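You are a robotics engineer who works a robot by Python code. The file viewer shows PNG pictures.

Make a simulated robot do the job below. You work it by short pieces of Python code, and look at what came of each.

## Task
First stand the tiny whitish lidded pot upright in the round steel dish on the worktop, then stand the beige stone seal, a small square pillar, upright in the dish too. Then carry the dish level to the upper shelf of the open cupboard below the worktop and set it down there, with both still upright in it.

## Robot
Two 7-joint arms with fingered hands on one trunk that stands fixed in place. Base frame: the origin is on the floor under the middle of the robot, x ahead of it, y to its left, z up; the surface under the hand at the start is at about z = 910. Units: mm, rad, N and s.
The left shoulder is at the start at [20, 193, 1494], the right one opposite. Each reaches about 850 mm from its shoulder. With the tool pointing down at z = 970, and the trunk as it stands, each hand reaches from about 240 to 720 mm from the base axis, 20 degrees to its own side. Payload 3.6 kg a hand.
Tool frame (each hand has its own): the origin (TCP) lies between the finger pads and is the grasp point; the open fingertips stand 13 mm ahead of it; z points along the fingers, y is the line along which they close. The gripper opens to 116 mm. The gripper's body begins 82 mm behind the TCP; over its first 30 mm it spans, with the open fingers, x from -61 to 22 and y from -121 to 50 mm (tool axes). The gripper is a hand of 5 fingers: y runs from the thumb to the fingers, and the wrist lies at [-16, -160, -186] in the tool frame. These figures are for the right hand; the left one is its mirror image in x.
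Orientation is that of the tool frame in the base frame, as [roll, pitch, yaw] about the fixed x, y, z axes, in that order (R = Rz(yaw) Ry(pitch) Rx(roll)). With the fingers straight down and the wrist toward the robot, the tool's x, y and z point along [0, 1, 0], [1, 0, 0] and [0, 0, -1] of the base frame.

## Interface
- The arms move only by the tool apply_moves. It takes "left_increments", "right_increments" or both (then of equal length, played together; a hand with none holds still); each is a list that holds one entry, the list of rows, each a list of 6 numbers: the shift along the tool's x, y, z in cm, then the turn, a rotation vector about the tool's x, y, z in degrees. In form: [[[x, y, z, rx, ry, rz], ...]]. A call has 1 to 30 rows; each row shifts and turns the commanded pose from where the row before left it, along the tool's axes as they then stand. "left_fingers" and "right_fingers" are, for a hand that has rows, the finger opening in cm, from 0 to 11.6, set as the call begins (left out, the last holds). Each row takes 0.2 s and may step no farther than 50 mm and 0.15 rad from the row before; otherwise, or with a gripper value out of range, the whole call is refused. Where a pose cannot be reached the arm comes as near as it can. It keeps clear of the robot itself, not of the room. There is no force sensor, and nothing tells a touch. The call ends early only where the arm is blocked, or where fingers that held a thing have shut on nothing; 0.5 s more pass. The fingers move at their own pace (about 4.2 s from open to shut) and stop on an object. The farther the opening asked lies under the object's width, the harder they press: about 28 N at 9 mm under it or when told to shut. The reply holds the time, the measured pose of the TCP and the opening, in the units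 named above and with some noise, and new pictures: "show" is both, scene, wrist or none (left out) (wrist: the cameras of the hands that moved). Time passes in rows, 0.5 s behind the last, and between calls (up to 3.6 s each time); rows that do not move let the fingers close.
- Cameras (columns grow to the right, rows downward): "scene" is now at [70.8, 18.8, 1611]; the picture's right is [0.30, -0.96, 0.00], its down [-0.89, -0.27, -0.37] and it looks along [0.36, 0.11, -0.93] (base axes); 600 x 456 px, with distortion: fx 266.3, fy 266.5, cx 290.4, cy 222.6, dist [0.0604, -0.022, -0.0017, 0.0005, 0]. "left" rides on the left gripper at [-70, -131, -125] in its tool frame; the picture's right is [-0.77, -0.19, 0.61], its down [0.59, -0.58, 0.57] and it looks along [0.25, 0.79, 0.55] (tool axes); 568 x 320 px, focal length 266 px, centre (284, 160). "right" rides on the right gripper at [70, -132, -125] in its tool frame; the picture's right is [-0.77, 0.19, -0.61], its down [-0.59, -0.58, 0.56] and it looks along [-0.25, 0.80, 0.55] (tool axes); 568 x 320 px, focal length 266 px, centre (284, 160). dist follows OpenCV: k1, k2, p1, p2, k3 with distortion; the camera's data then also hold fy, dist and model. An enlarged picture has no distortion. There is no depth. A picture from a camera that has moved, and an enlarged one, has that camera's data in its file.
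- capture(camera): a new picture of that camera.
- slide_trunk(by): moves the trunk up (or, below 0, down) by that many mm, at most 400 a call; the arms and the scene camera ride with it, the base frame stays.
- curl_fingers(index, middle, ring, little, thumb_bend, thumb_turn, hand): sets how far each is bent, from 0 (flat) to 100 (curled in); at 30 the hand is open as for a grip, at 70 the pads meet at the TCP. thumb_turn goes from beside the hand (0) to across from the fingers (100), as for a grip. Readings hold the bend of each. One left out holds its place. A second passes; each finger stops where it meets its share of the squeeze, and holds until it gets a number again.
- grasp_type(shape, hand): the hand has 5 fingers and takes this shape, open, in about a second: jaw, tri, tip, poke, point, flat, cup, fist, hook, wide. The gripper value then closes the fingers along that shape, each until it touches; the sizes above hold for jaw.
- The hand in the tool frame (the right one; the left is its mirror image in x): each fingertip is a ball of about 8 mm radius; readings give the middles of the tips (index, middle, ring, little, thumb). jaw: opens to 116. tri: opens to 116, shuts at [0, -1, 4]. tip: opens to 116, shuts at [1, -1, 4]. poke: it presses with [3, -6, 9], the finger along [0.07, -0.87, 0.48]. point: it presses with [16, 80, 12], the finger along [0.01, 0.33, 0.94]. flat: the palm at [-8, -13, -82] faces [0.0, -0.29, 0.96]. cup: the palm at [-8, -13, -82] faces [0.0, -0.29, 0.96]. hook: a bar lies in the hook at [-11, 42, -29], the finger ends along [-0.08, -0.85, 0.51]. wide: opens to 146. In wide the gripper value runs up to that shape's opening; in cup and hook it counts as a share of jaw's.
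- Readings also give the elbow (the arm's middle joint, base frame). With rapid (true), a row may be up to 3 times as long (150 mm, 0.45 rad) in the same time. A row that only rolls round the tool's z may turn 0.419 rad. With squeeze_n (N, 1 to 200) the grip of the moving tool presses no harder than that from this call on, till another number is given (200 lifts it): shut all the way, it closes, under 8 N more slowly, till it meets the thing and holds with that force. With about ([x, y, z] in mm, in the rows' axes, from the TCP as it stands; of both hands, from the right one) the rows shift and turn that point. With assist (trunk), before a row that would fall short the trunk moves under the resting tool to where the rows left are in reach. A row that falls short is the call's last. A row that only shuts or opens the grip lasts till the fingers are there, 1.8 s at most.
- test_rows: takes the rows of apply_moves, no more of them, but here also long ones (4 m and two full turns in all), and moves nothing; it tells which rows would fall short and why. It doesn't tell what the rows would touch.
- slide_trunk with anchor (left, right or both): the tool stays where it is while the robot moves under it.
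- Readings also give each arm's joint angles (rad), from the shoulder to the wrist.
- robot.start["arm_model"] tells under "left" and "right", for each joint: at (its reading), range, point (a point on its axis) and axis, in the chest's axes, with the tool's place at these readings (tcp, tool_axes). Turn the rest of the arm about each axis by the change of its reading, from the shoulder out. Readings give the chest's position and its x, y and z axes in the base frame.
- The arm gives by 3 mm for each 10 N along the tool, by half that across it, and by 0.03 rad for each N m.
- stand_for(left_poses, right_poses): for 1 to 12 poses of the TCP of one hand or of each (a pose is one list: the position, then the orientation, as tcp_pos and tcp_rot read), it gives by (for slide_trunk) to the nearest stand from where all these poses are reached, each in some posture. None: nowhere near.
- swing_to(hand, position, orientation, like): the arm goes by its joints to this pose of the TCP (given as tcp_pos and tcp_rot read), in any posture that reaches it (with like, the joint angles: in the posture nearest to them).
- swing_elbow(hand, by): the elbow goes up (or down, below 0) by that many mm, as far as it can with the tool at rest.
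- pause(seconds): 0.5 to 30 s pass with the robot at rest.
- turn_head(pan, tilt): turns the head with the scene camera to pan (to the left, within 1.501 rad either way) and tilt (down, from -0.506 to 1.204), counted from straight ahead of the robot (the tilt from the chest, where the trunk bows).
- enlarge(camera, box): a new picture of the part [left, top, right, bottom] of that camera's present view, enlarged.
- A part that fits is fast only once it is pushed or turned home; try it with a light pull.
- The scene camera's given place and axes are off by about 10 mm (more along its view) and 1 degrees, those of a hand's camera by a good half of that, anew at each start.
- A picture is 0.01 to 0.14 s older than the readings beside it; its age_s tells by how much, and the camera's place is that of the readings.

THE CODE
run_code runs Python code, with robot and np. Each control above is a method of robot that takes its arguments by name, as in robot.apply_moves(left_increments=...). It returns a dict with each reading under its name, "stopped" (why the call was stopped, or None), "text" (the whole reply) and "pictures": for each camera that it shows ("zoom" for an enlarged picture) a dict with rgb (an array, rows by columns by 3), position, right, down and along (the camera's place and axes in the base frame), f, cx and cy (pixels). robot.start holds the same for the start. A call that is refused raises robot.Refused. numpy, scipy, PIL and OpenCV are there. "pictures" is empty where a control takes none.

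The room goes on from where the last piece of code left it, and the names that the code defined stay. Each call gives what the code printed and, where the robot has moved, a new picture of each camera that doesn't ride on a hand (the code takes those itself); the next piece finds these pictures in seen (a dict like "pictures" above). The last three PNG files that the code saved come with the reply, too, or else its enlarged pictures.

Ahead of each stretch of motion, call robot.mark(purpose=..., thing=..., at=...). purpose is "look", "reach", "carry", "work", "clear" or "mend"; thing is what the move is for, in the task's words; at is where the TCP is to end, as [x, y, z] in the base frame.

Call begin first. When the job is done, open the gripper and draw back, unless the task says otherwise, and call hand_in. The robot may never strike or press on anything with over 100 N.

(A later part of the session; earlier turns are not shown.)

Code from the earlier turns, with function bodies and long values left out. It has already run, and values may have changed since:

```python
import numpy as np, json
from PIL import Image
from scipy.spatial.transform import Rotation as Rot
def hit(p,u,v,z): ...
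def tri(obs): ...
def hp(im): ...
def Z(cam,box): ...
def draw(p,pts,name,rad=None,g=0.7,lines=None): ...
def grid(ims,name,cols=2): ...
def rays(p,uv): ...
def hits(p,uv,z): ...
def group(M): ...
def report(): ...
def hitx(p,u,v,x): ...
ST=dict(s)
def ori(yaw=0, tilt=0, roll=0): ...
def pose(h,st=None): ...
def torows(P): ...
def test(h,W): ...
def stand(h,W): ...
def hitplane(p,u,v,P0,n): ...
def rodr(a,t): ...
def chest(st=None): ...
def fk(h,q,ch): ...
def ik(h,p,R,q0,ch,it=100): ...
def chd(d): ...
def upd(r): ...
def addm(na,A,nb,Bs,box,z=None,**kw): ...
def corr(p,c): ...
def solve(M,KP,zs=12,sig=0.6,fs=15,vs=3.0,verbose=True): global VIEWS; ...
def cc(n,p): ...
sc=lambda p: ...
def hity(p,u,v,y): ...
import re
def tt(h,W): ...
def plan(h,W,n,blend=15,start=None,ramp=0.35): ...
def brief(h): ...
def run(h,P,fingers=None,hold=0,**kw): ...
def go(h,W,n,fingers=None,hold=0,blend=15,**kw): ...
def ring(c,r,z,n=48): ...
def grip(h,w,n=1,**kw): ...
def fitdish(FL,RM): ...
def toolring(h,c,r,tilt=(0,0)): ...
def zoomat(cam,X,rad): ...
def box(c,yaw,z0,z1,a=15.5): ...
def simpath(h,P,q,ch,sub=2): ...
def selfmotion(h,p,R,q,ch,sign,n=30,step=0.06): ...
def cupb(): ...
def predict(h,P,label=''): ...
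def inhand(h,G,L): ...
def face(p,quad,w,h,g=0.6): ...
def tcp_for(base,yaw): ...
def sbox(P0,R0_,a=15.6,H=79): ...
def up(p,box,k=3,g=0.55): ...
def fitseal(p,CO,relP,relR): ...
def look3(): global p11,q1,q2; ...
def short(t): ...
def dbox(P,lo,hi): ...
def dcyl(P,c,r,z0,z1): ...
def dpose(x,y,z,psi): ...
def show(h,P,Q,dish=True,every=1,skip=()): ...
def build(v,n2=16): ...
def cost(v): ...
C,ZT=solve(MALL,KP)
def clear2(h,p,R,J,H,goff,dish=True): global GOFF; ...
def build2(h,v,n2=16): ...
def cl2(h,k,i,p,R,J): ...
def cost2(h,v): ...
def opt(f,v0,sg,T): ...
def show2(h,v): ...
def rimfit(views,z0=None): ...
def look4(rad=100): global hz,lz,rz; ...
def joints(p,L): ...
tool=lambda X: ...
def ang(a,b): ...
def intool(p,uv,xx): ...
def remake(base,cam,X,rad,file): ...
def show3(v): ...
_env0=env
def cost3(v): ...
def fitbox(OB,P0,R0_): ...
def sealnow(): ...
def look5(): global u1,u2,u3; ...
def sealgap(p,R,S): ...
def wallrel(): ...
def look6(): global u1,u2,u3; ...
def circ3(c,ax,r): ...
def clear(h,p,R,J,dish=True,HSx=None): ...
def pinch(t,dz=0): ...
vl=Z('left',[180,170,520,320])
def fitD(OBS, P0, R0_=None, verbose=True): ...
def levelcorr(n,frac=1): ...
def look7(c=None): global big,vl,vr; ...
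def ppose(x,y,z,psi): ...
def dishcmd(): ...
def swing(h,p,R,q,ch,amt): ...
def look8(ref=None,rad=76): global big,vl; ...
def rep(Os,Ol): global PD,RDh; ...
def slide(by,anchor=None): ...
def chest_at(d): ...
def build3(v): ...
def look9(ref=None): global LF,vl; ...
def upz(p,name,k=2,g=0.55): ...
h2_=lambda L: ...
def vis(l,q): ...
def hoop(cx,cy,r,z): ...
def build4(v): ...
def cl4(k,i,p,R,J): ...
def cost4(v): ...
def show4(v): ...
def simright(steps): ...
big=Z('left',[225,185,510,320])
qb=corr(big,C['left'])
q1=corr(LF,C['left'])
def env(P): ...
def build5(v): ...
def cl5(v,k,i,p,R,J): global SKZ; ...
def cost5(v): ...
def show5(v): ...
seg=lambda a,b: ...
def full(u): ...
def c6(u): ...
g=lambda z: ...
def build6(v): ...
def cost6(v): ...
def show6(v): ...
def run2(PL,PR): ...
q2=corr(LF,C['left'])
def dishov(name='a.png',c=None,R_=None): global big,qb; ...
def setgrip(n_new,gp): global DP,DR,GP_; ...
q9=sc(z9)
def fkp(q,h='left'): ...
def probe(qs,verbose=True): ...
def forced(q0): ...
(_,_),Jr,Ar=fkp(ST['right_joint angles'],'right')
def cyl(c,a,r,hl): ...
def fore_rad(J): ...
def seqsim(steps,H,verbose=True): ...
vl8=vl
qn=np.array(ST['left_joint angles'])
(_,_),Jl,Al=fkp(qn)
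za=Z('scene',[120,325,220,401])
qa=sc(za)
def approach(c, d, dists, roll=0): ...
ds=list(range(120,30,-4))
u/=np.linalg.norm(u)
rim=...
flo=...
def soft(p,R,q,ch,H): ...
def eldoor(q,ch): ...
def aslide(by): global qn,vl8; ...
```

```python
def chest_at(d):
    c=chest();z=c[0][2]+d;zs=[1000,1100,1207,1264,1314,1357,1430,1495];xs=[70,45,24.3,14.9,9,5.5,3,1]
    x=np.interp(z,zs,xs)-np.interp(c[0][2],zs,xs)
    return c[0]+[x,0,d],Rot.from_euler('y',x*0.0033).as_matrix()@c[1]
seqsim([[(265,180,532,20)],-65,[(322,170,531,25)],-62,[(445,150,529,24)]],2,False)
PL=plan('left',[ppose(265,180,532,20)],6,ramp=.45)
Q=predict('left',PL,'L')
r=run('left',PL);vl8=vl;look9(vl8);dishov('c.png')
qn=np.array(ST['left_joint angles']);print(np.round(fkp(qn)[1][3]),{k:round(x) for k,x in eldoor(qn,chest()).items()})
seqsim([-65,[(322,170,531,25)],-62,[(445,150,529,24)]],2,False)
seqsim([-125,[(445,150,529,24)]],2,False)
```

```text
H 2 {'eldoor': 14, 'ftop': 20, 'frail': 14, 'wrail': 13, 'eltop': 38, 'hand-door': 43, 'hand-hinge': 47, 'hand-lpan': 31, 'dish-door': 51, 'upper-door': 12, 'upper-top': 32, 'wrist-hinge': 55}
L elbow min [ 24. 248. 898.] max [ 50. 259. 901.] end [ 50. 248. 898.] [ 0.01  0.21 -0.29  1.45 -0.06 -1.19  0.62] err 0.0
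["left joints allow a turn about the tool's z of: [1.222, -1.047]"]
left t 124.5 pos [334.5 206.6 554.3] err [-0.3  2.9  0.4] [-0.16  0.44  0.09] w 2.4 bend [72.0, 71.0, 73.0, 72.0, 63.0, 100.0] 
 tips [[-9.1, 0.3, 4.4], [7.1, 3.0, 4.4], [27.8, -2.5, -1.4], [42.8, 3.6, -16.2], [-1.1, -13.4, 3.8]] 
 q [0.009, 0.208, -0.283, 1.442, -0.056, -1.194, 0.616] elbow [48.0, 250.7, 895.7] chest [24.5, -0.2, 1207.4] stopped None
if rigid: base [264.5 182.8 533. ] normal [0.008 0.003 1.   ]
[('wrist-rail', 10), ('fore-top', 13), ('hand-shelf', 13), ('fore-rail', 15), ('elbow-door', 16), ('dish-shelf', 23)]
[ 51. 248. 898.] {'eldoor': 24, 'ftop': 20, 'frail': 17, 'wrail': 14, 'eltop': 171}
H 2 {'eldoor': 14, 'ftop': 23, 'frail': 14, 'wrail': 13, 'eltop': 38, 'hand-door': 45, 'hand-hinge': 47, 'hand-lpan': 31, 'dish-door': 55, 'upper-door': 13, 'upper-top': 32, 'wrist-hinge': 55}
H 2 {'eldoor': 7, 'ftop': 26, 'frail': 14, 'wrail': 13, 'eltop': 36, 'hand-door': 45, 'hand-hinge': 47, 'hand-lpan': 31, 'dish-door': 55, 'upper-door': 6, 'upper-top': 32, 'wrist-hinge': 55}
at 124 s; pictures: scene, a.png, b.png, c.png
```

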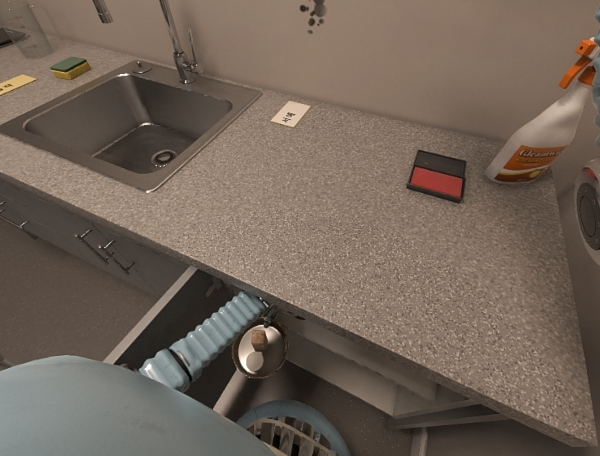

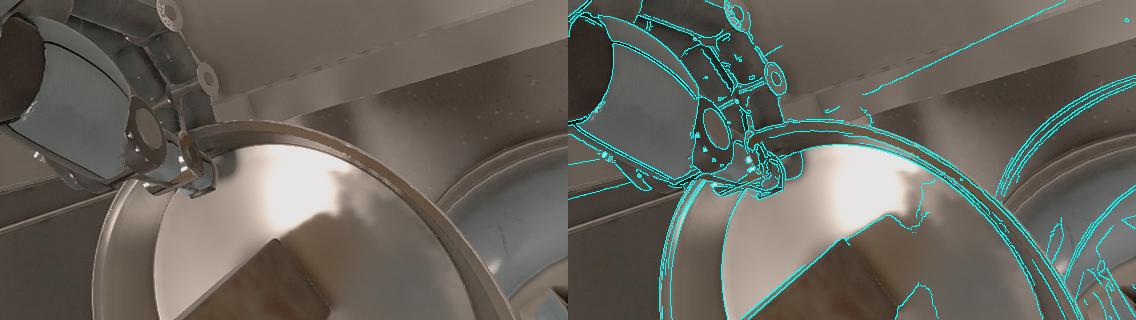

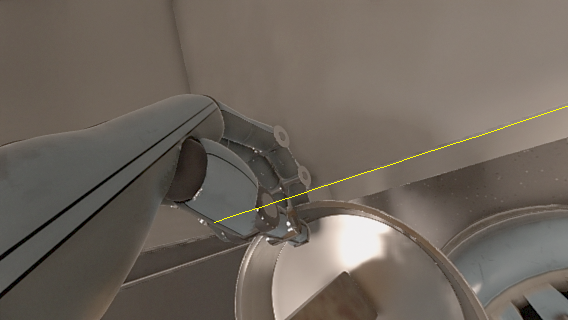

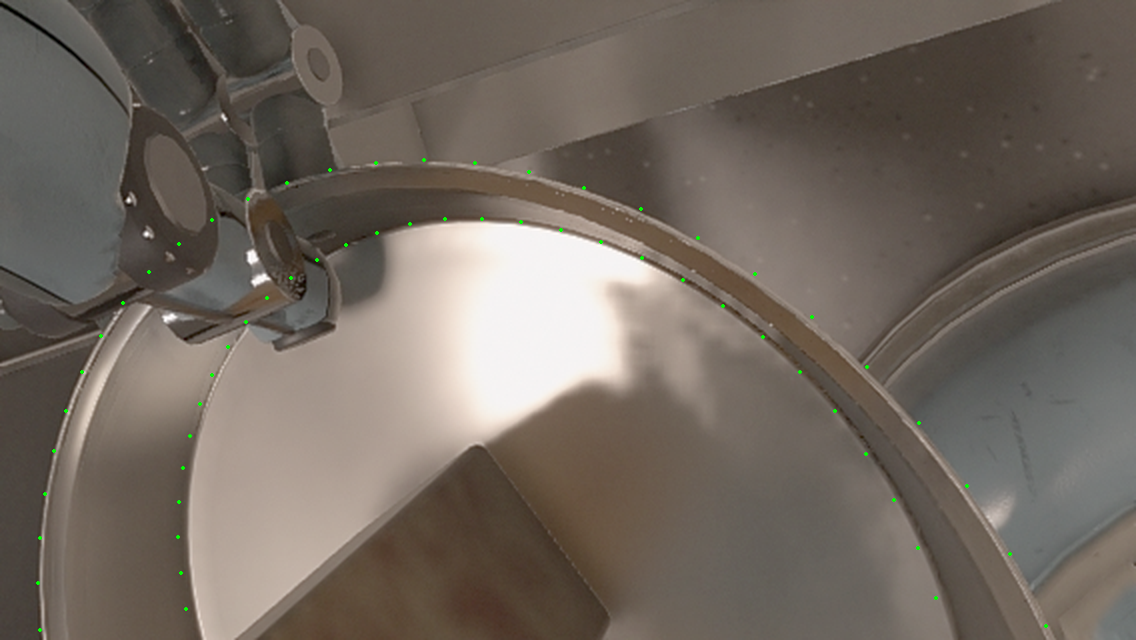

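```python
LF3=LF;big3=big
aslide(-68)
seqsim([[(325,170,530,23)],-55,[(445,150,529,20)]],2,True)
```

```text
['t: 126.2', 'trunk travel left (down, up): [-334.0, 429.0]', 'chest position: [39.8, 0.4, 1140.9]', 'chest axes: [[0.9915, 0.0, -0.1299], [0.0, 1.0, -0.0003], [0.1299, 0.0003, 0.9915]]', 'head pan, tilt: [0.449, 0.899]']
moved -66.5 None
left t 126.2 pos [334.6 206.9 553.9] err [-0.2  3.2  0. ] [0.06 0.33 0.01] w 2.4 bend [72.0, 71.0, 73.0, 72.0, 63.0, 100.0] 
 tips [[-9.1, 0.3, 4.4], [7.1, 3.0, 4.4], [27.8, -2.5, -1.4], [42.8, 3.6, -16.2], [-1.1, -13.4, 3.8]] 
 q [-0.03, 0.244, -0.26, 1.77, -0.038, -1.426, 0.59] elbow [35.5, 260.6, 831.1] chest [39.8, 0.4, 1140.9] stopped None
right [1.653, 0.269, -0.201, 1.478, 0.464, -1.681, 0.604] [390.6, -155.3, 1164.8]
if rigid: base [264.7 183.2 532.4] normal [ 0.006 -0.001  1.   ]
[('elbow-door', -1), ('wrist-rail', 10), ('upper-door', 11), ('hand-shelf', 13), ('fore-rail', 15), ('fore-door', 19)]
[ 38. 261. 833.] {'eldoor': 12, 'ftop': 30, 'frail': 17, 'wrail': 13, 'eltop': 186}
0 [276. 178. 532.] el [ 48. 257. 832.] wr [325. 182. 798.] [-0.    0.23 -0.26  1.74 -0.04 -1.43  0.6 ] 257 [('wrail', 13), ('upper-door', 14), ('frail', 15)]
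0 [289. 176. 531.] el [ 60. 255. 831.] wr [337. 180. 798.] [ 0.04  0.22 -0.25  1.7  -0.04 -1.43  0.6 ] 258 [('wrail', 13), ('frail', 14), ('upper-door', 16)]
0 [301. 174. 531.] el [ 72. 252. 831.] wr [350. 178. 797.] [ 0.07  0.22 -0.24  1.66 -0.04 -1.43  0.61] 258 [('wrail', 14), ('frail', 15), ('upper-door', 18)]
0 [314. 172. 530.] el [ 84. 249. 831.] wr [363. 177. 797.] [ 0.11  0.21 -0.23  1.62 -0.04 -1.43  0.62] 258 [('wrail', 14), ('frail', 15), ('upper-door', 19)]
0 [325. 170. 530.] el [ 96. 248. 832.] wr [374. 175. 796.] [ 0.14  0.21 -0.23  1.59 -0.04 -1.43  0.63] 260 [('wrail', 14), ('frail', 15), ('upper-door', 20)]
-14 [325. 170. 530.] el [ 95. 250. 818.] wr [374. 175. 796.] [ 0.14  0.21 -0.23  1.65 -0.03 -1.48  0.62] 262 [('wrail', 14), ('frail', 16), ('upper-door', 18)]
-28 [325. 170. 530.] el [ 94. 251. 804.] wr [374. 175. 796.] [ 0.14  0.22 -0.22  1.71 -0.03 -1.53  0.62] 264 [('wrail', 14), ('frail', 16), ('upper-door', 16)]
-41 [325. 170. 530.] el [ 95. 253. 790.] wr [374. 175. 796.] [ 0.14  0.22 -0.22  1.76 -0.03 -1.57  0.61] 265 [('upper-door', 14), ('wrail', 14), ('eldoor', 15)]
-55 [325. 170. 530.] el [ 96. 255. 776.] wr [374. 175. 796.] [ 0.15  0.23 -0.21  1.82 -0.02 -1.62  0.61] 267 [('upper-door', 12), ('eldoor', 14), ('wrail', 14)]
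-55 [347. 166. 530.] el [118. 251. 778.] wr [396. 171. 796.] [ 0.21  0.22 -0.21  1.75 -0.02 -1.61  0.6 ] 271 [('upper-door', 14), ('wrail', 15), ('eldoor', 15)]
-55 [372. 162. 530.] el [143. 246. 781.] wr [421. 167. 796.] [ 0.29  0.21 -0.2   1.66 -0.01 -1.6   0.6 ] 277 [('wrail', 15), ('frail', 16), ('upper-door', 17)]
-55 [398. 158. 529.] el [168. 242. 787.] wr [446. 162. 796.] [ 0.37  0.21 -0.2   1.56  0.01 -1.58  0.59] 286 [('wrail', 15), ('frail', 16), ('upper-door', 19)]
-55 [423. 154. 529.] el [194. 237. 795.] wr [472. 157. 796.] [ 0.45  0.2  -0.2   1.45  0.02 -1.55  0.59] 297 [('wrail', 15), ('frail', 16), ('upper-door', 22)]
-55 [445. 150. 529.] el [216. 233. 804.] wr [494. 153. 795.] [ 0.52  0.2  -0.21  1.35  0.04 -1.51  0.59] 308 [('wrail', 15), ('frail', 17), ('eldoor', 23)]
H 2 {'eldoor': 14, 'ftop': 31, 'frail': 14, 'wrail': 13, 'eltop': 33, 'hand-door': 49, 'hand-hinge': 48, 'hand-lpan': 31, 'dish-door': 56, 'upper-door': 12, 'upper-top': 29, 'wrist-hinge': 56}
at 126 s; pictures: scene, a.png, b.png, c.png
```

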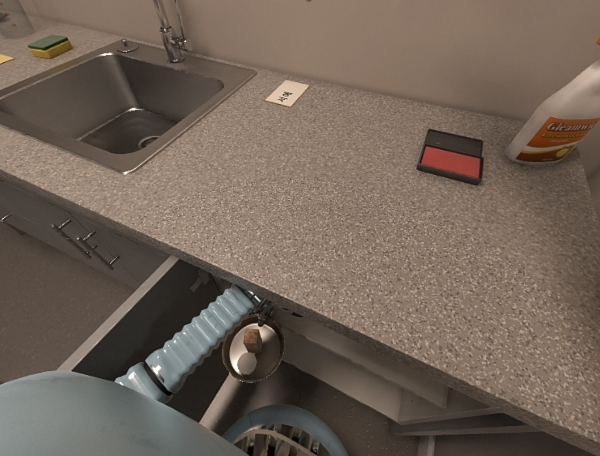

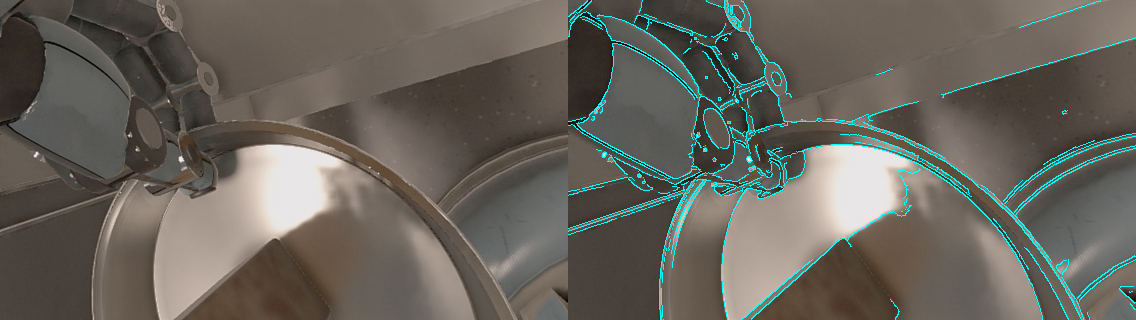

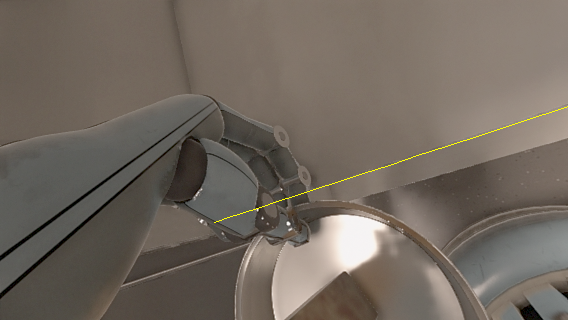

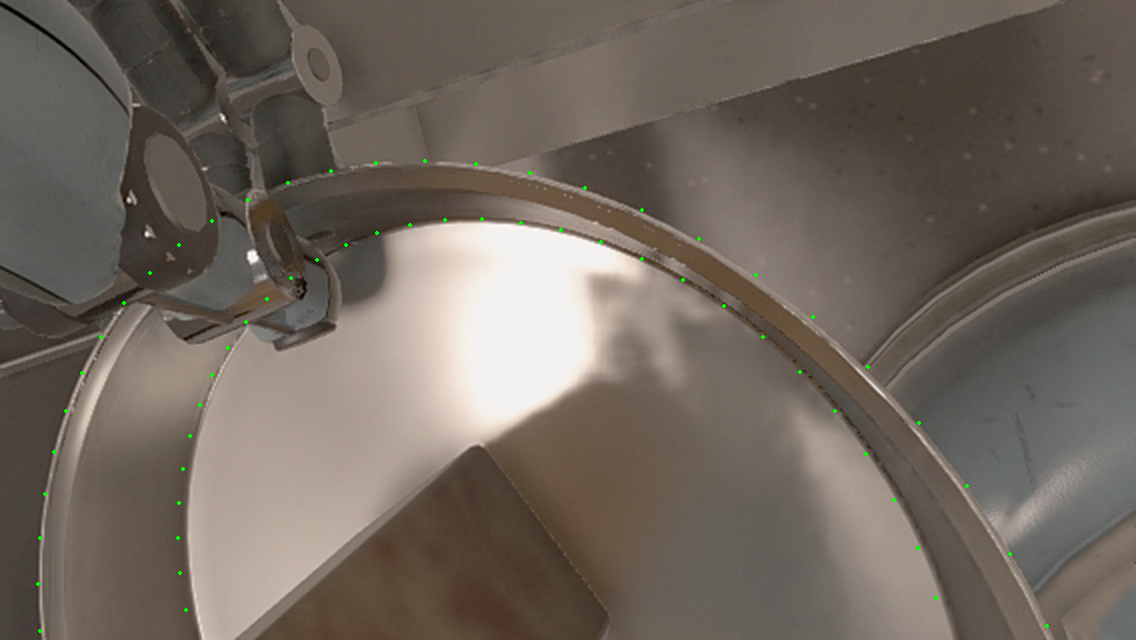

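```python
PL=plan('left',[ppose(285,176,530,21),ppose(332,166,529,22)],7,ramp=.45)
Q=predict('left',PL,'L')
r=run('left',PL);vl8=vl;look9(vl8);dishov('c.png')
qn=np.array(ST['left_joint angles']);print(np.round(fkp(qn)[1][3]),{k:round(x) for k,x in eldoor(qn,chest()).items()})
for d in (-50,-65,-80): seqsim([d,[(447,140,528,15)]],2,False)
```

```text
L elbow min [ 38. 244. 831.] max [103. 260. 833.] end [103. 244. 832.] [ 0.17  0.2  -0.24  1.56 -0.04 -1.42  0.62] err 0.0
["left joints allow a turn about the tool's z of: [1.396, -1.047]"]
left t 128.2 pos [400.3 192.8 549.9] err [-0.7  0.7 -1. ] [-0.02  0.18  0.17] w 3.0 bend [72.0, 72.0, 73.0, 72.0, 63.0, 99.0] 
 tips [[-9.6, 0.9, 4.7], [7.5, 0.8, 4.2], [26.6, -3.1, -2.5], [42.8, 3.6, -16.2], [-4.6, -14.3, 5.0]] 
 q [0.176, 0.22, -0.258, 1.557, -0.017, -1.426, 0.642] elbow [107.8, 247.3, 833.6] chest [40.0, 0.3, 1140.8] stopped None
if rigid: base [331.3 166.5 528.2] normal [0.003 0.    1.   ]
[('elbow-door', 4), ('fore-rail', 6), ('hand-shelf', 9), ('dish-shelf', 9), ('wrist-rail', 9), ('upper-door', 16)]
[106. 250. 833.] {'eldoor': 16, 'ftop': 31, 'frail': 15, 'wrail': 15, 'eltop': 119}
H 2 {'eldoor': 9, 'ftop': 35, 'frail': 17, 'wrail': 15, 'eltop': 22, 'hand-door': 89, 'hand-hinge': 59, 'hand-lpan': 41, 'dish-door': 64, 'upper-door': 9, 'upper-top': 23, 'wrist-hinge': 67}
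H 2 {'eldoor': 7, 'ftop': 35, 'frail': 17, 'wrail': 15, 'eltop': 36, 'hand-door': 89, 'hand-hinge': 59, 'hand-lpan': 41, 'dish-door': 64, 'upper-door': 7, 'upper-top': 28, 'wrist-hinge': 67}
H 2 {'eldoor': 5, 'ftop': 35, 'frail': 17, 'wrail': 15, 'eltop': 49, 'hand-door': 89, 'hand-hinge': 59, 'hand-lpan': 41, 'dish-door': 64, 'upper-door': 5, 'upper-top': 35, 'wrist-hinge': 67}
at 128 s; pictures: scene, a.png, b.png, c.png
```

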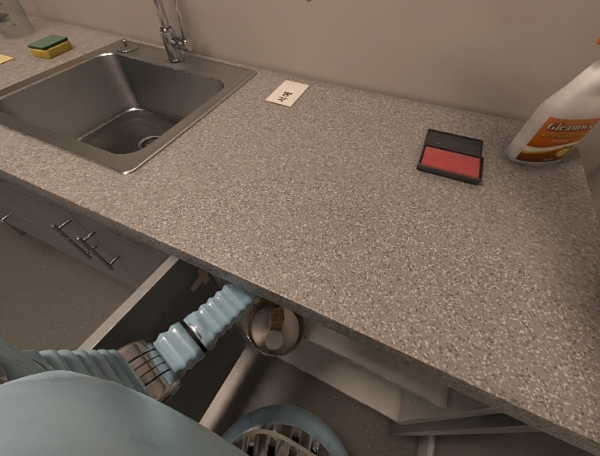

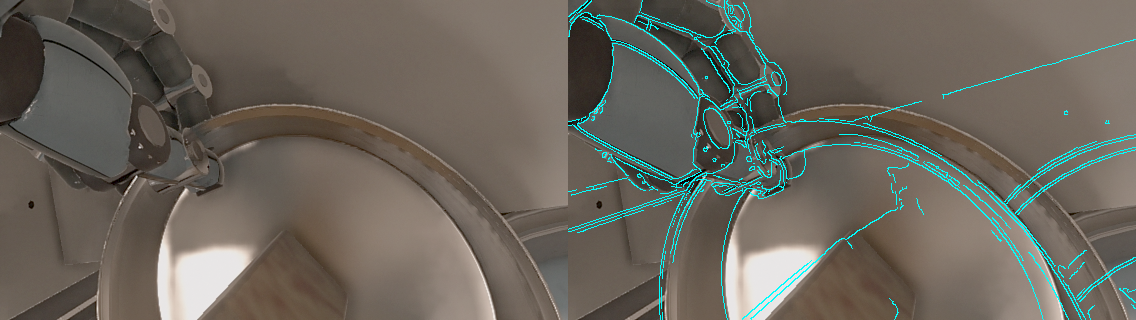

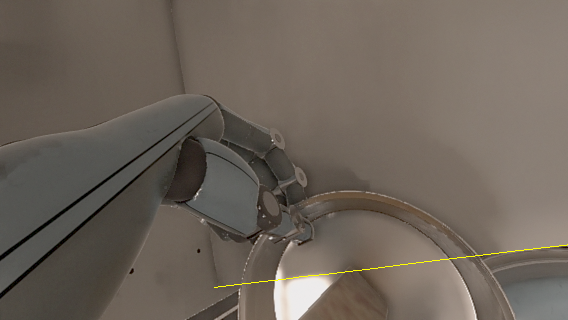

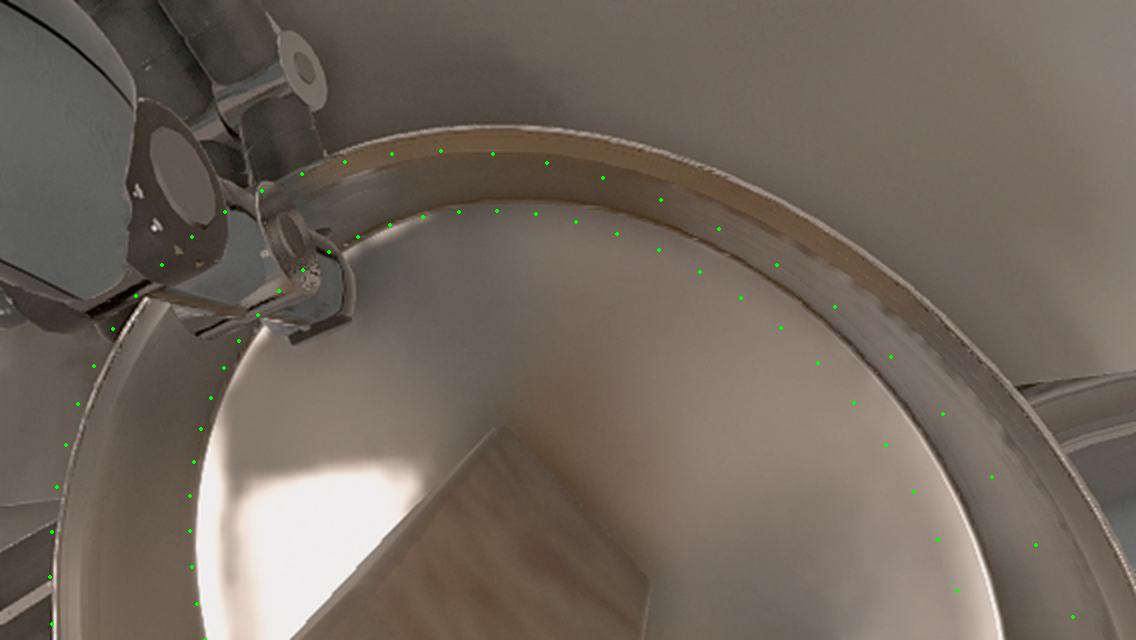

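```python
rim=np.array([(55,580),(74,455),(130,325),(330,158),(420,131),(520,127),(680,160),(800,217),(920,298),(1030,402),(1120,530)])/2
flo=np.array([(205,630),(196,530),(212,425),(255,338),(350,246),(440,210),(540,200),(680,228),(800,297),(890,390),(960,495),(1000,625)])/2
rep([],[(qb,'rim',rim),(qb,'floor',flo)])
LF4=LF;q4_=corr(LF4,C['left']);q3_=corr(LF3,C['left'])
zs_=Z('scene',[228,290,320,360]);qs_=sc(zs_);Image.fromarray((255*(zs_['rgb']/255.)**.55).astype(np.uint8)).resize((1200,912),Image.LANCZOS).save('b.png')
zw=Z('left',[90,230,250,320]);qw=corr(zw,C['left']);zw2=Z('left',[470,220,568,275]);qw2=corr(zw2,C['left'])
def ce(z):
    a=z['rgb'].astype(float);lo,hi=np.percentile(a,[1,99]);return (255*np.clip((a-lo)/(hi-lo),0,1)).astype(np.uint8)
Image.fromarray(np.vstack([ce(zw),ce(zw2)])).resize((1136,1280),Image.LANCZOS).save('a.png')
```

```text
base [331.5 162.4 529.6] normal [ 0.041 -0.093  0.995] tilt 5.8 toward -66 rms 0.37 sd [0.3 0.4 0.9 0.7 0.7]
   tips r,h [[72.9, 15.6], [74.7, 16.5], [81.4, 24.6], [100.6, 32.5], [60.2, 24.1]] in tool [ -8.6 -50.5  58.7] [ 0.022 -0.563 -0.826]
at 128 s; pictures: b.png, a.png
```

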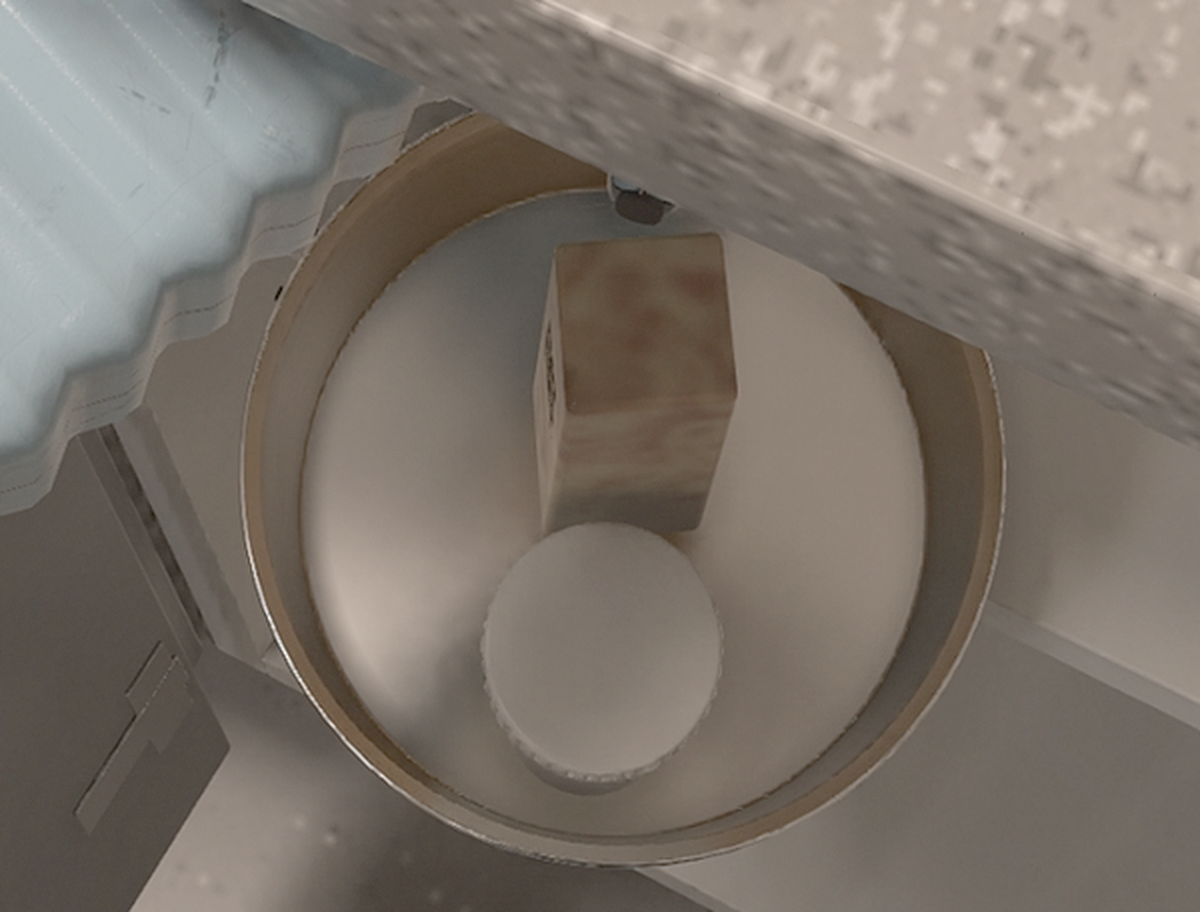

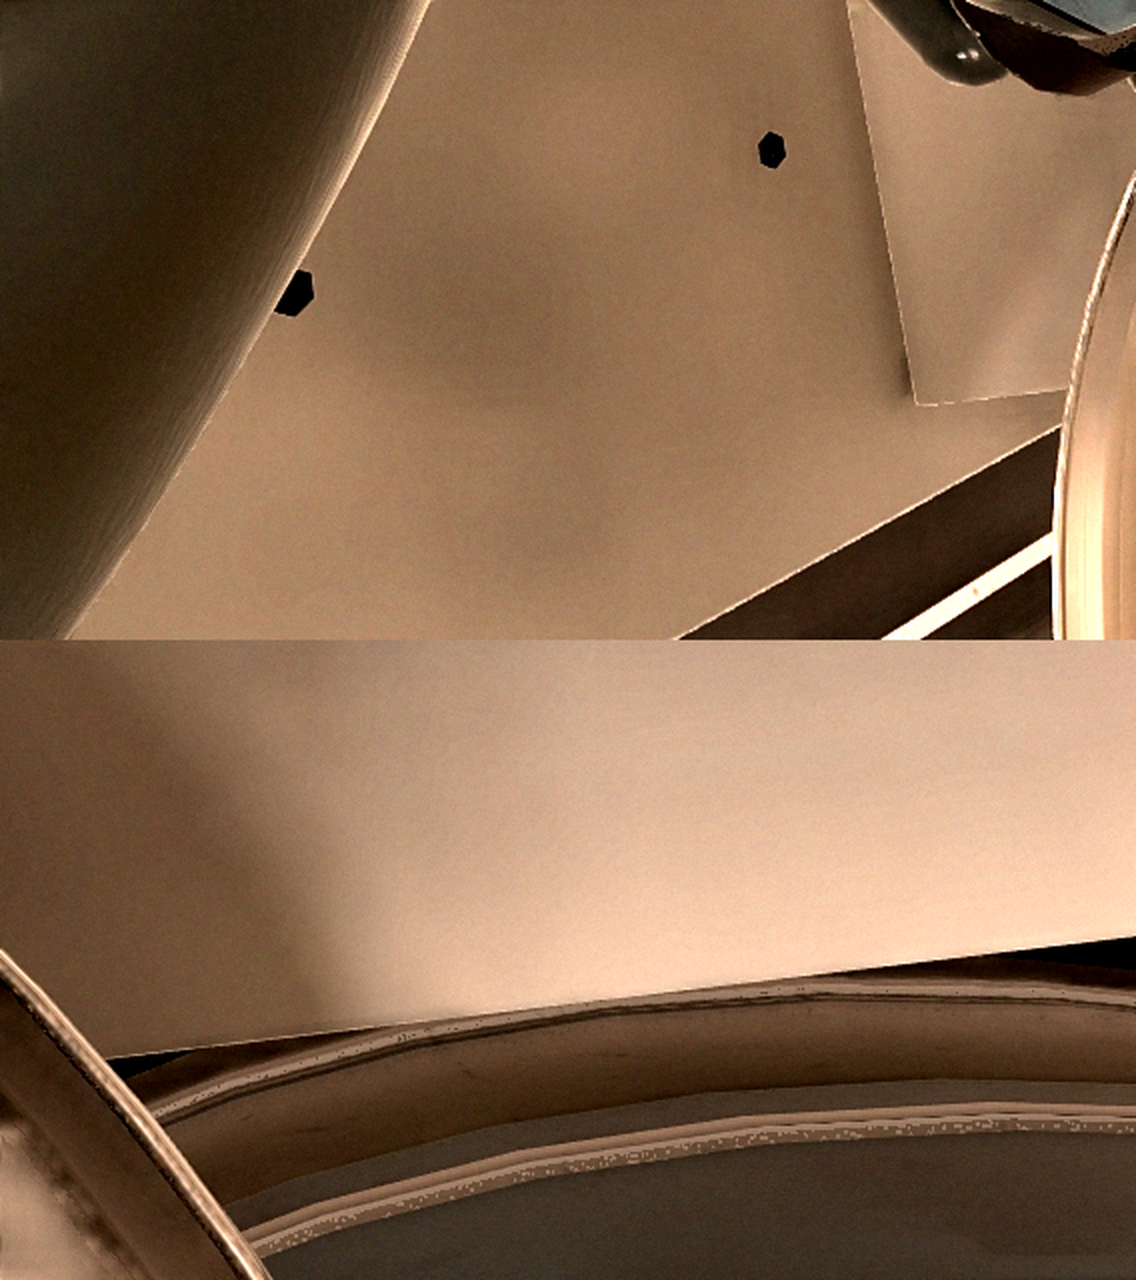

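```python
rs=np.array([(430,130),(320,240),(262,360),(243,500),(271,635),(350,754),(470,834),(620,865),(780,830),(900,735),(980,600),(1003,460),(990,360)])/2
fs=np.array([(560,192),(460,232),(365,325),(310,445),(305,570),(350,700),(440,790),(600,838),(760,795),(870,680),(925,520),(905,385),(850,293)])/2
rep([(qs_,'rim',rs),(qs_,'floor',fs)],[(qb,'rim',rim),(qb,'floor',flo)])
print(qw['position'])
for y in (298,302,306,310): print(y,[np.round(hity(qw,u/2,v/2,y),1).tolist() for u,v in [(294,293),(772,150),(917,404),(848,5)]])
print('edge',hit(qw2,110/2,(1058-640)/2,519),hit(qw2,1130/2,(937-640)/2,519))
print('hole',tri([(qw,772/2,150/2),(qs_,277/2,295/2)]))
for z in (515,519,523): print(z,hit(qs_,995/2,602/2,z),hit(qs_,1195/2,712/2,z))
```

```text
base [331.3 164.  529.2] normal [ 0.026 -0.087  0.996] tilt 5.2 toward -73 rms 0.75 sd [0.6 0.4 1.7 0.5 0.5]
   tips r,h [[72.8, 15.2], [74.3, 16.2], [80.6, 24.6], [99.7, 32.5], [60.1, 23.8]] in tool [ -7.  -49.9  58.9] [ 0.032 -0.573 -0.819]
base [331.5 162.4 529.6] normal [ 0.041 -0.093  0.995] tilt 5.8 toward -66 rms 0.37 sd [0.3 0.4 0.9 0.7 0.7]
   tips r,h [[72.9, 15.6], [74.7, 16.5], [81.4, 24.6], [100.6, 32.5], [60.2, 24.1]] in tool [ -8.6 -50.5  58.7] [ 0.022 -0.563 -0.826]
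base [331.6 163.6 528.1] normal [ 0.034 -0.088  0.996] tilt 5.4 toward -69 rms 0.84 sd [0.2 0.2 0.6 0.4 0.4]
   tips r,h [[72.5, 16.8], [74.1, 17.8], [80.6, 26.1], [99.7, 34.0], [59.8, 25.3]] in tool [ -7.7 -49.2  59.7] [ 0.029 -0.567 -0.823]
[399.22624737  97.08144441 721.21739431]
298 [[388.3, 298.0, 603.8], [388.4, 298.0, 541.2], [351.4, 298.0, 524.0], [404.3, 298.0, 524.0]]
302 [[388.1, 302.0, 601.5], [388.2, 302.0, 537.6], [350.5, 302.0, 520.1], [404.4, 302.0, 520.0]]
306 [[387.9, 306.0, 599.1], [388.0, 306.0, 534.0], [349.5, 306.0, 516.2], [404.5, 306.0, 516.1]]
310 [[387.6, 310.0, 596.8], [387.7, 310.0, 530.4], [348.6, 310.0, 512.3], [404.6, 310.0, 512.2]]
edge [349.68048223  87.58518591 519.        ] [349.59529104  47.1853154  519.        ]
hole (array([362.44845264, 254.06656961, 560.08103923]), [np.float64(31.646919180878097), np.float64(31.646919180878072)])
515 [352.29397641  88.00786242 515.        ] [350.15854484  43.28150364 515.        ]
519 [351.18809765  87.70445934 519.        ] [349.06405039  43.21654367 519.        ]
523 [350.08221889  87.40105625 523.        ] [347.96955594  43.15158371 523.        ]
at 128 s; pictures: none, as the robot has not moved
```

```python
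ZS=520;ZRAIL=850
_env1=env
def env(P):
    d=_env1(P);Q=P+[0,3.5,0];e=_env0(Q);d['door']=e['door'];d['lpan']=_env0(P+[0,5,0])['lpan'];d['hinge']=e['hinge'];return d
(_,_),Jl,Al=fkp(qn);print(np.round(Al[3],2))
za=Z('scene',[90,310,200,394]);qa=sc(za)
draw(qa,[Jl[3],Jl[4]],None,g=.5,lines=cyl(Jl[3],Al[3],46,46)).resize((1200,912),Image.LANCZOS).save('a.png')
def soft(p,R,q,ch,H):
    for _ in range(60):
        x,Rx,P,A=fk('left',q,ch);dx=max(P[3][0]-ch[0][0]-100,0)
        if H==0 or P[3][1]>=(249 if H==3 else 145+np.sqrt(max(104**2-dx**2,0))): break
        N=np.linalg.svd(np.vstack([np.cross(A,x-P).T/300,A.T]))[2][-1];N*=np.sign(N[1]);q=ik('left',p,R,q+0.01*N,ch)[0]
    return q
setgrip([0.055,-0.567,-0.822],[-7,-49.2,59.7]);print(dishcmd())
for steps in ([[(360,155,531,26)],-50,[(447,140,530,24)]],[[(360,165,531,26)],-50,[(447,160,530,24)]],[[(360,145,531,24)],-50,[(447,130,530,24)]],[-25,[(390,155,531,26)],-30,[(447,150,530,24)]],[-45,[(380,155,531,26),(447,150,530,26)]]):
    for H in (0,2,3): seqsim(steps,H,False)
    print()
```

```text
[-0.3  -0.93 -0.22]
[332.07016213 163.68404342 528.96228541  21.99248182]
H 0 {'eldoor': 9, 'ftop': 29, 'frail': 10, 'wrail': 13, 'eltop': 38, 'hand-door': 90, 'hand-hinge': 49, 'hand-lpan': 34, 'dish-door': 65, 'upper-door': 8, 'upper-top': 35, 'wrist-hinge': 53}
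H 2 {'eldoor': 4, 'ftop': 28, 'frail': 10, 'wrail': 13, 'eltop': 36, 'hand-door': 90, 'hand-hinge': 49, 'hand-lpan': 34, 'dish-door': 65, 'upper-door': 3, 'upper-top': 34, 'wrist-hinge': 53}
H 3 {'eldoor': 2, 'ftop': 28, 'frail': 10, 'wrail': 13, 'eltop': 29, 'hand-door': 90, 'hand-hinge': 49, 'hand-lpan': 34, 'dish-door': 65, 'upper-door': 3, 'upper-top': 31, 'wrist-hinge': 53}

H 0 {'eldoor': 3, 'ftop': 28, 'frail': 10, 'wrail': 13, 'eltop': 39, 'hand-door': 87, 'hand-hinge': 39, 'hand-lpan': 24, 'dish-door': 63, 'upper-door': 2, 'upper-top': 37, 'wrist-hinge': 43}
H 2 {'eldoor': 3, 'ftop': 28, 'frail': 10, 'wrail': 13, 'eltop': 39, 'hand-door': 87, 'hand-hinge': 39, 'hand-lpan': 24, 'dish-door': 63, 'upper-door': 2, 'upper-top': 37, 'wrist-hinge': 43}
H 3 {'eldoor': 3, 'ftop': 28, 'frail': 10, 'wrail': 13, 'eltop': 37, 'hand-door': 87, 'hand-hinge': 39, 'hand-lpan': 24, 'dish-door': 63, 'upper-door': 2, 'upper-top': 36, 'wrist-hinge': 43}

H 0 {'eldoor': 13, 'ftop': 29, 'frail': 11, 'wrail': 13, 'eltop': 37, 'hand-door': 92, 'hand-hinge': 57, 'hand-lpan': 38, 'dish-door': 67, 'upper-door': 12, 'upper-top': 35, 'wrist-hinge': 64}
H 2 {'eldoor': 3, 'ftop': 28, 'frail': 10, 'wrail': 13, 'eltop': 33, 'hand-door': 92, 'hand-hinge': 57, 'hand-lpan': 38, 'dish-door': 67, 'upper-door': 3, 'upper-top': 32, 'wrist-hinge': 64}
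H 3 {'eldoor': 1, 'ftop': 28, 'frail': 10, 'wrail': 13, 'eltop': 25, 'hand-door': 92, 'hand-hinge': 57, 'hand-lpan': 38, 'dish-door': 67, 'upper-door': 3, 'upper-top': 28, 'wrist-hinge': 64}

H 0 {'eldoor': 9, 'ftop': 33, 'frail': 13, 'wrail': 13, 'eltop': 43, 'hand-door': 87, 'hand-hinge': 54, 'hand-lpan': 34, 'dish-door': 63, 'upper-door': 9, 'upper-top': 38, 'wrist-hinge': 57}
H 2 {'eldoor': 5, 'ftop': 33, 'frail': 13, 'wrail': 13, 'eltop': 41, 'hand-door': 87, 'hand-hinge': 54, 'hand-lpan': 34, 'dish-door': 63, 'upper-door': 4, 'upper-top': 37, 'wrist-hinge': 57}
H 3 {'eldoor': 3, 'ftop': 33, 'frail': 13, 'wrail': 13, 'eltop': 37, 'hand-door': 87, 'hand-hinge': 54, 'hand-lpan': 34, 'dish-door': 63, 'upper-door': 4, 'upper-top': 35, 'wrist-hinge': 57}

H 0 {'eldoor': 6, 'ftop': 33, 'frail': 13, 'wrail': 13, 'eltop': 38, 'hand-door': 87, 'hand-hinge': 53, 'hand-lpan': 34, 'dish-door': 63, 'upper-door': 6, 'upper-top': 37, 'wrist-hinge': 57}
H 2 {'eldoor': 6, 'ftop': 33, 'frail': 13, 'wrail': 13, 'eltop': 36, 'hand-door': 87, 'hand-hinge': 53, 'hand-lpan': 34, 'dish-door': 63, 'upper-door': 6, 'upper-top': 36, 'wrist-hinge': 57}
H 3 {'eldoor': 3, 'ftop': 33, 'frail': 13, 'wrail': 13, 'eltop': 30, 'hand-door': 87, 'hand-hinge': 53, 'hand-lpan': 34, 'dish-door': 63, 'upper-door': 4, 'upper-top': 33, 'wrist-hinge': 57}
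at 128 s; pictures: a.png
```

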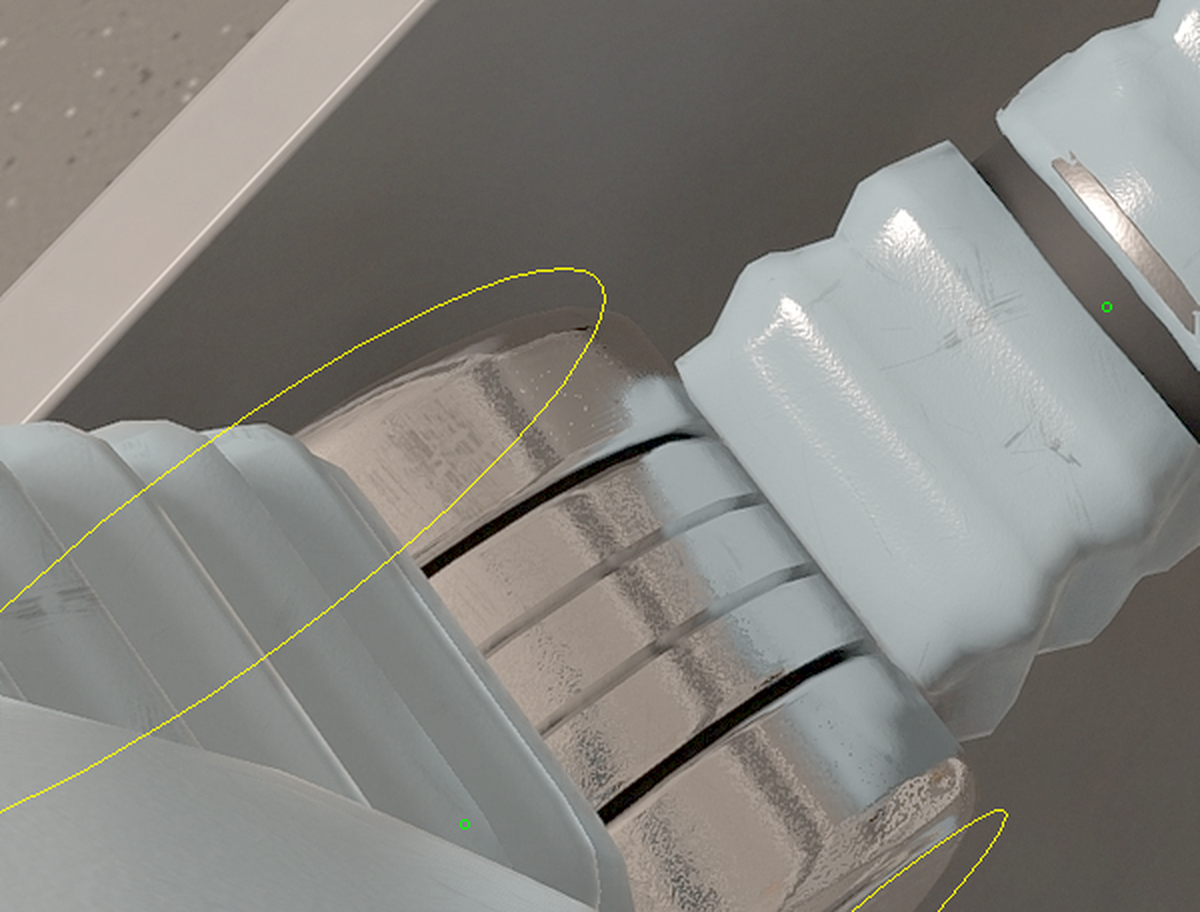

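```python
aslide(-48)
for H in (0,2,3): seqsim([[(375,150,531,26),(447,140,530,24)]],H,H==2)
```

```text
['t: 129.7', 'trunk travel left (down, up): [-286.0, 477.0]', 'chest position: [52.5, 0.4, 1092.6]', 'chest axes: [[0.9846, -0.0001, -0.1749], [0.0, 1.0, -0.0003], [0.1749, 0.0003, 0.9846]]', 'head pan, tilt: [0.449, 0.899]']
moved -48.200000000000045 None
left t 129.7 pos [400.7 192.9 550.1] err [-0.3  0.8 -0.8] [-0.11  0.09  0.28] w 3.9 bend [72.0, 72.0, 73.0, 72.0, 63.0, 100.0] 
 tips [[-9.6, 0.9, 4.7], [8.6, 0.7, 3.6], [26.9, -2.2, -1.1], [42.8, 3.6, -16.2], [-2.8, -14.4, 4.8]] 
 q [0.176, 0.246, -0.237, 1.773, -0.003, -1.592, 0.632] elbow [105.3, 260.2, 783.6] chest [52.5, 0.4, 1092.6] stopped None
right [1.82, 0.288, -0.168, 1.395, 0.489, -1.731, 0.588] [404.3, -146.4, 1154.1]
if rigid: base [331.9 164.1 528.3] normal [ 0.023 -0.062  0.998]
[('elbow-door', -8), ('upper-door', 4), ('dish-shelf', 8), ('hand-shelf', 8), ('wrist-rail', 9), ('fore-door', 12)]
[105. 259. 784.] {'eldoor': 4, 'ftop': 36, 'frail': 16, 'wrail': 14, 'eltop': 136}
H 0 {'eldoor': 6, 'ftop': 33, 'frail': 13, 'wrail': 13, 'eltop': 38, 'hand-door': 94, 'hand-hinge': 56, 'hand-lpan': 36, 'dish-door': 67, 'upper-door': 6, 'upper-top': 35, 'wrist-hinge': 60}
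0 [341. 161. 529.] el [112. 257. 784.] wr [388. 172. 796.] [ 0.2   0.24 -0.23  1.75  0.   -1.59  0.64] 274 [('upper-door', 6), ('eldoor', 6), ('wrail', 13)]
0 [353. 157. 530.] el [120. 254. 785.] wr [398. 174. 796.] [ 0.22  0.23 -0.21  1.72  0.02 -1.58  0.64] 275 [('upper-door', 8), ('eldoor', 8), ('wrail', 13)]
0 [365. 154. 530.] el [129. 251. 786.] wr [408. 175. 797.] [ 0.25  0.22 -0.19  1.69  0.03 -1.57  0.65] 276 [('upper-door', 10), ('eldoor', 10), ('wrail', 13)]
0 [377. 151. 531.] el [140. 250. 787.] wr [419. 175. 797.] [ 0.28  0.22 -0.19  1.65  0.04 -1.56  0.66] 280 [('upper-door', 10), ('eldoor', 11), ('wrail', 13)]
0 [390. 148. 531.] el [152. 250. 790.] wr [431. 174. 797.] [ 0.32  0.23 -0.19  1.61  0.06 -1.55  0.67] 285 [('upper-door', 9), ('eldoor', 9), ('frail', 13)]
0 [402. 146. 531.] el [164. 249. 793.] wr [443. 173. 797.] [ 0.36  0.23 -0.19  1.56  0.07 -1.53  0.67] 290 [('upper-door', 9), ('eldoor', 9), ('frail', 13)]
0 [414. 145. 530.] el [176. 246. 796.] wr [455. 171. 797.] [ 0.4   0.23 -0.19  1.51  0.07 -1.52  0.66] 294 [('upper-door', 10), ('eldoor', 10), ('frail', 13)]
0 [426. 143. 530.] el [188. 244. 800.] wr [468. 169. 797.] [ 0.43  0.22 -0.19  1.46  0.08 -1.51  0.66] 299 [('upper-door', 12), ('eldoor', 12), ('frail', 13)]
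0 [438. 141. 530.] el [200. 241. 804.] wr [480. 167. 796.] [ 0.47  0.22 -0.19  1.41  0.08 -1.49  0.65] 303 [('frail', 14), ('wrail', 14), ('eldoor', 14)]
0 [447. 140. 530.] el [209. 238. 807.] wr [489. 165. 796.] [ 0.5   0.22 -0.19  1.36  0.08 -1.48  0.65] 307 [('frail', 14), ('wrail', 14), ('eldoor', 16)]
H 2 {'eldoor': 6, 'ftop': 33, 'frail': 13, 'wrail': 13, 'eltop': 36, 'hand-door': 94, 'hand-hinge': 56, 'hand-lpan': 36, 'dish-door': 67, 'upper-door': 6, 'upper-top': 34, 'wrist-hinge': 60}
H 3 {'eldoor': 2, 'ftop': 33, 'frail': 13, 'wrail': 13, 'eltop': 29, 'hand-door': 94, 'hand-hinge': 56, 'hand-lpan': 36, 'dish-door': 67, 'upper-door': 5, 'upper-top': 30, 'wrist-hinge': 60}
at 130 s; pictures: scene, a.png, b.png, c.png
```

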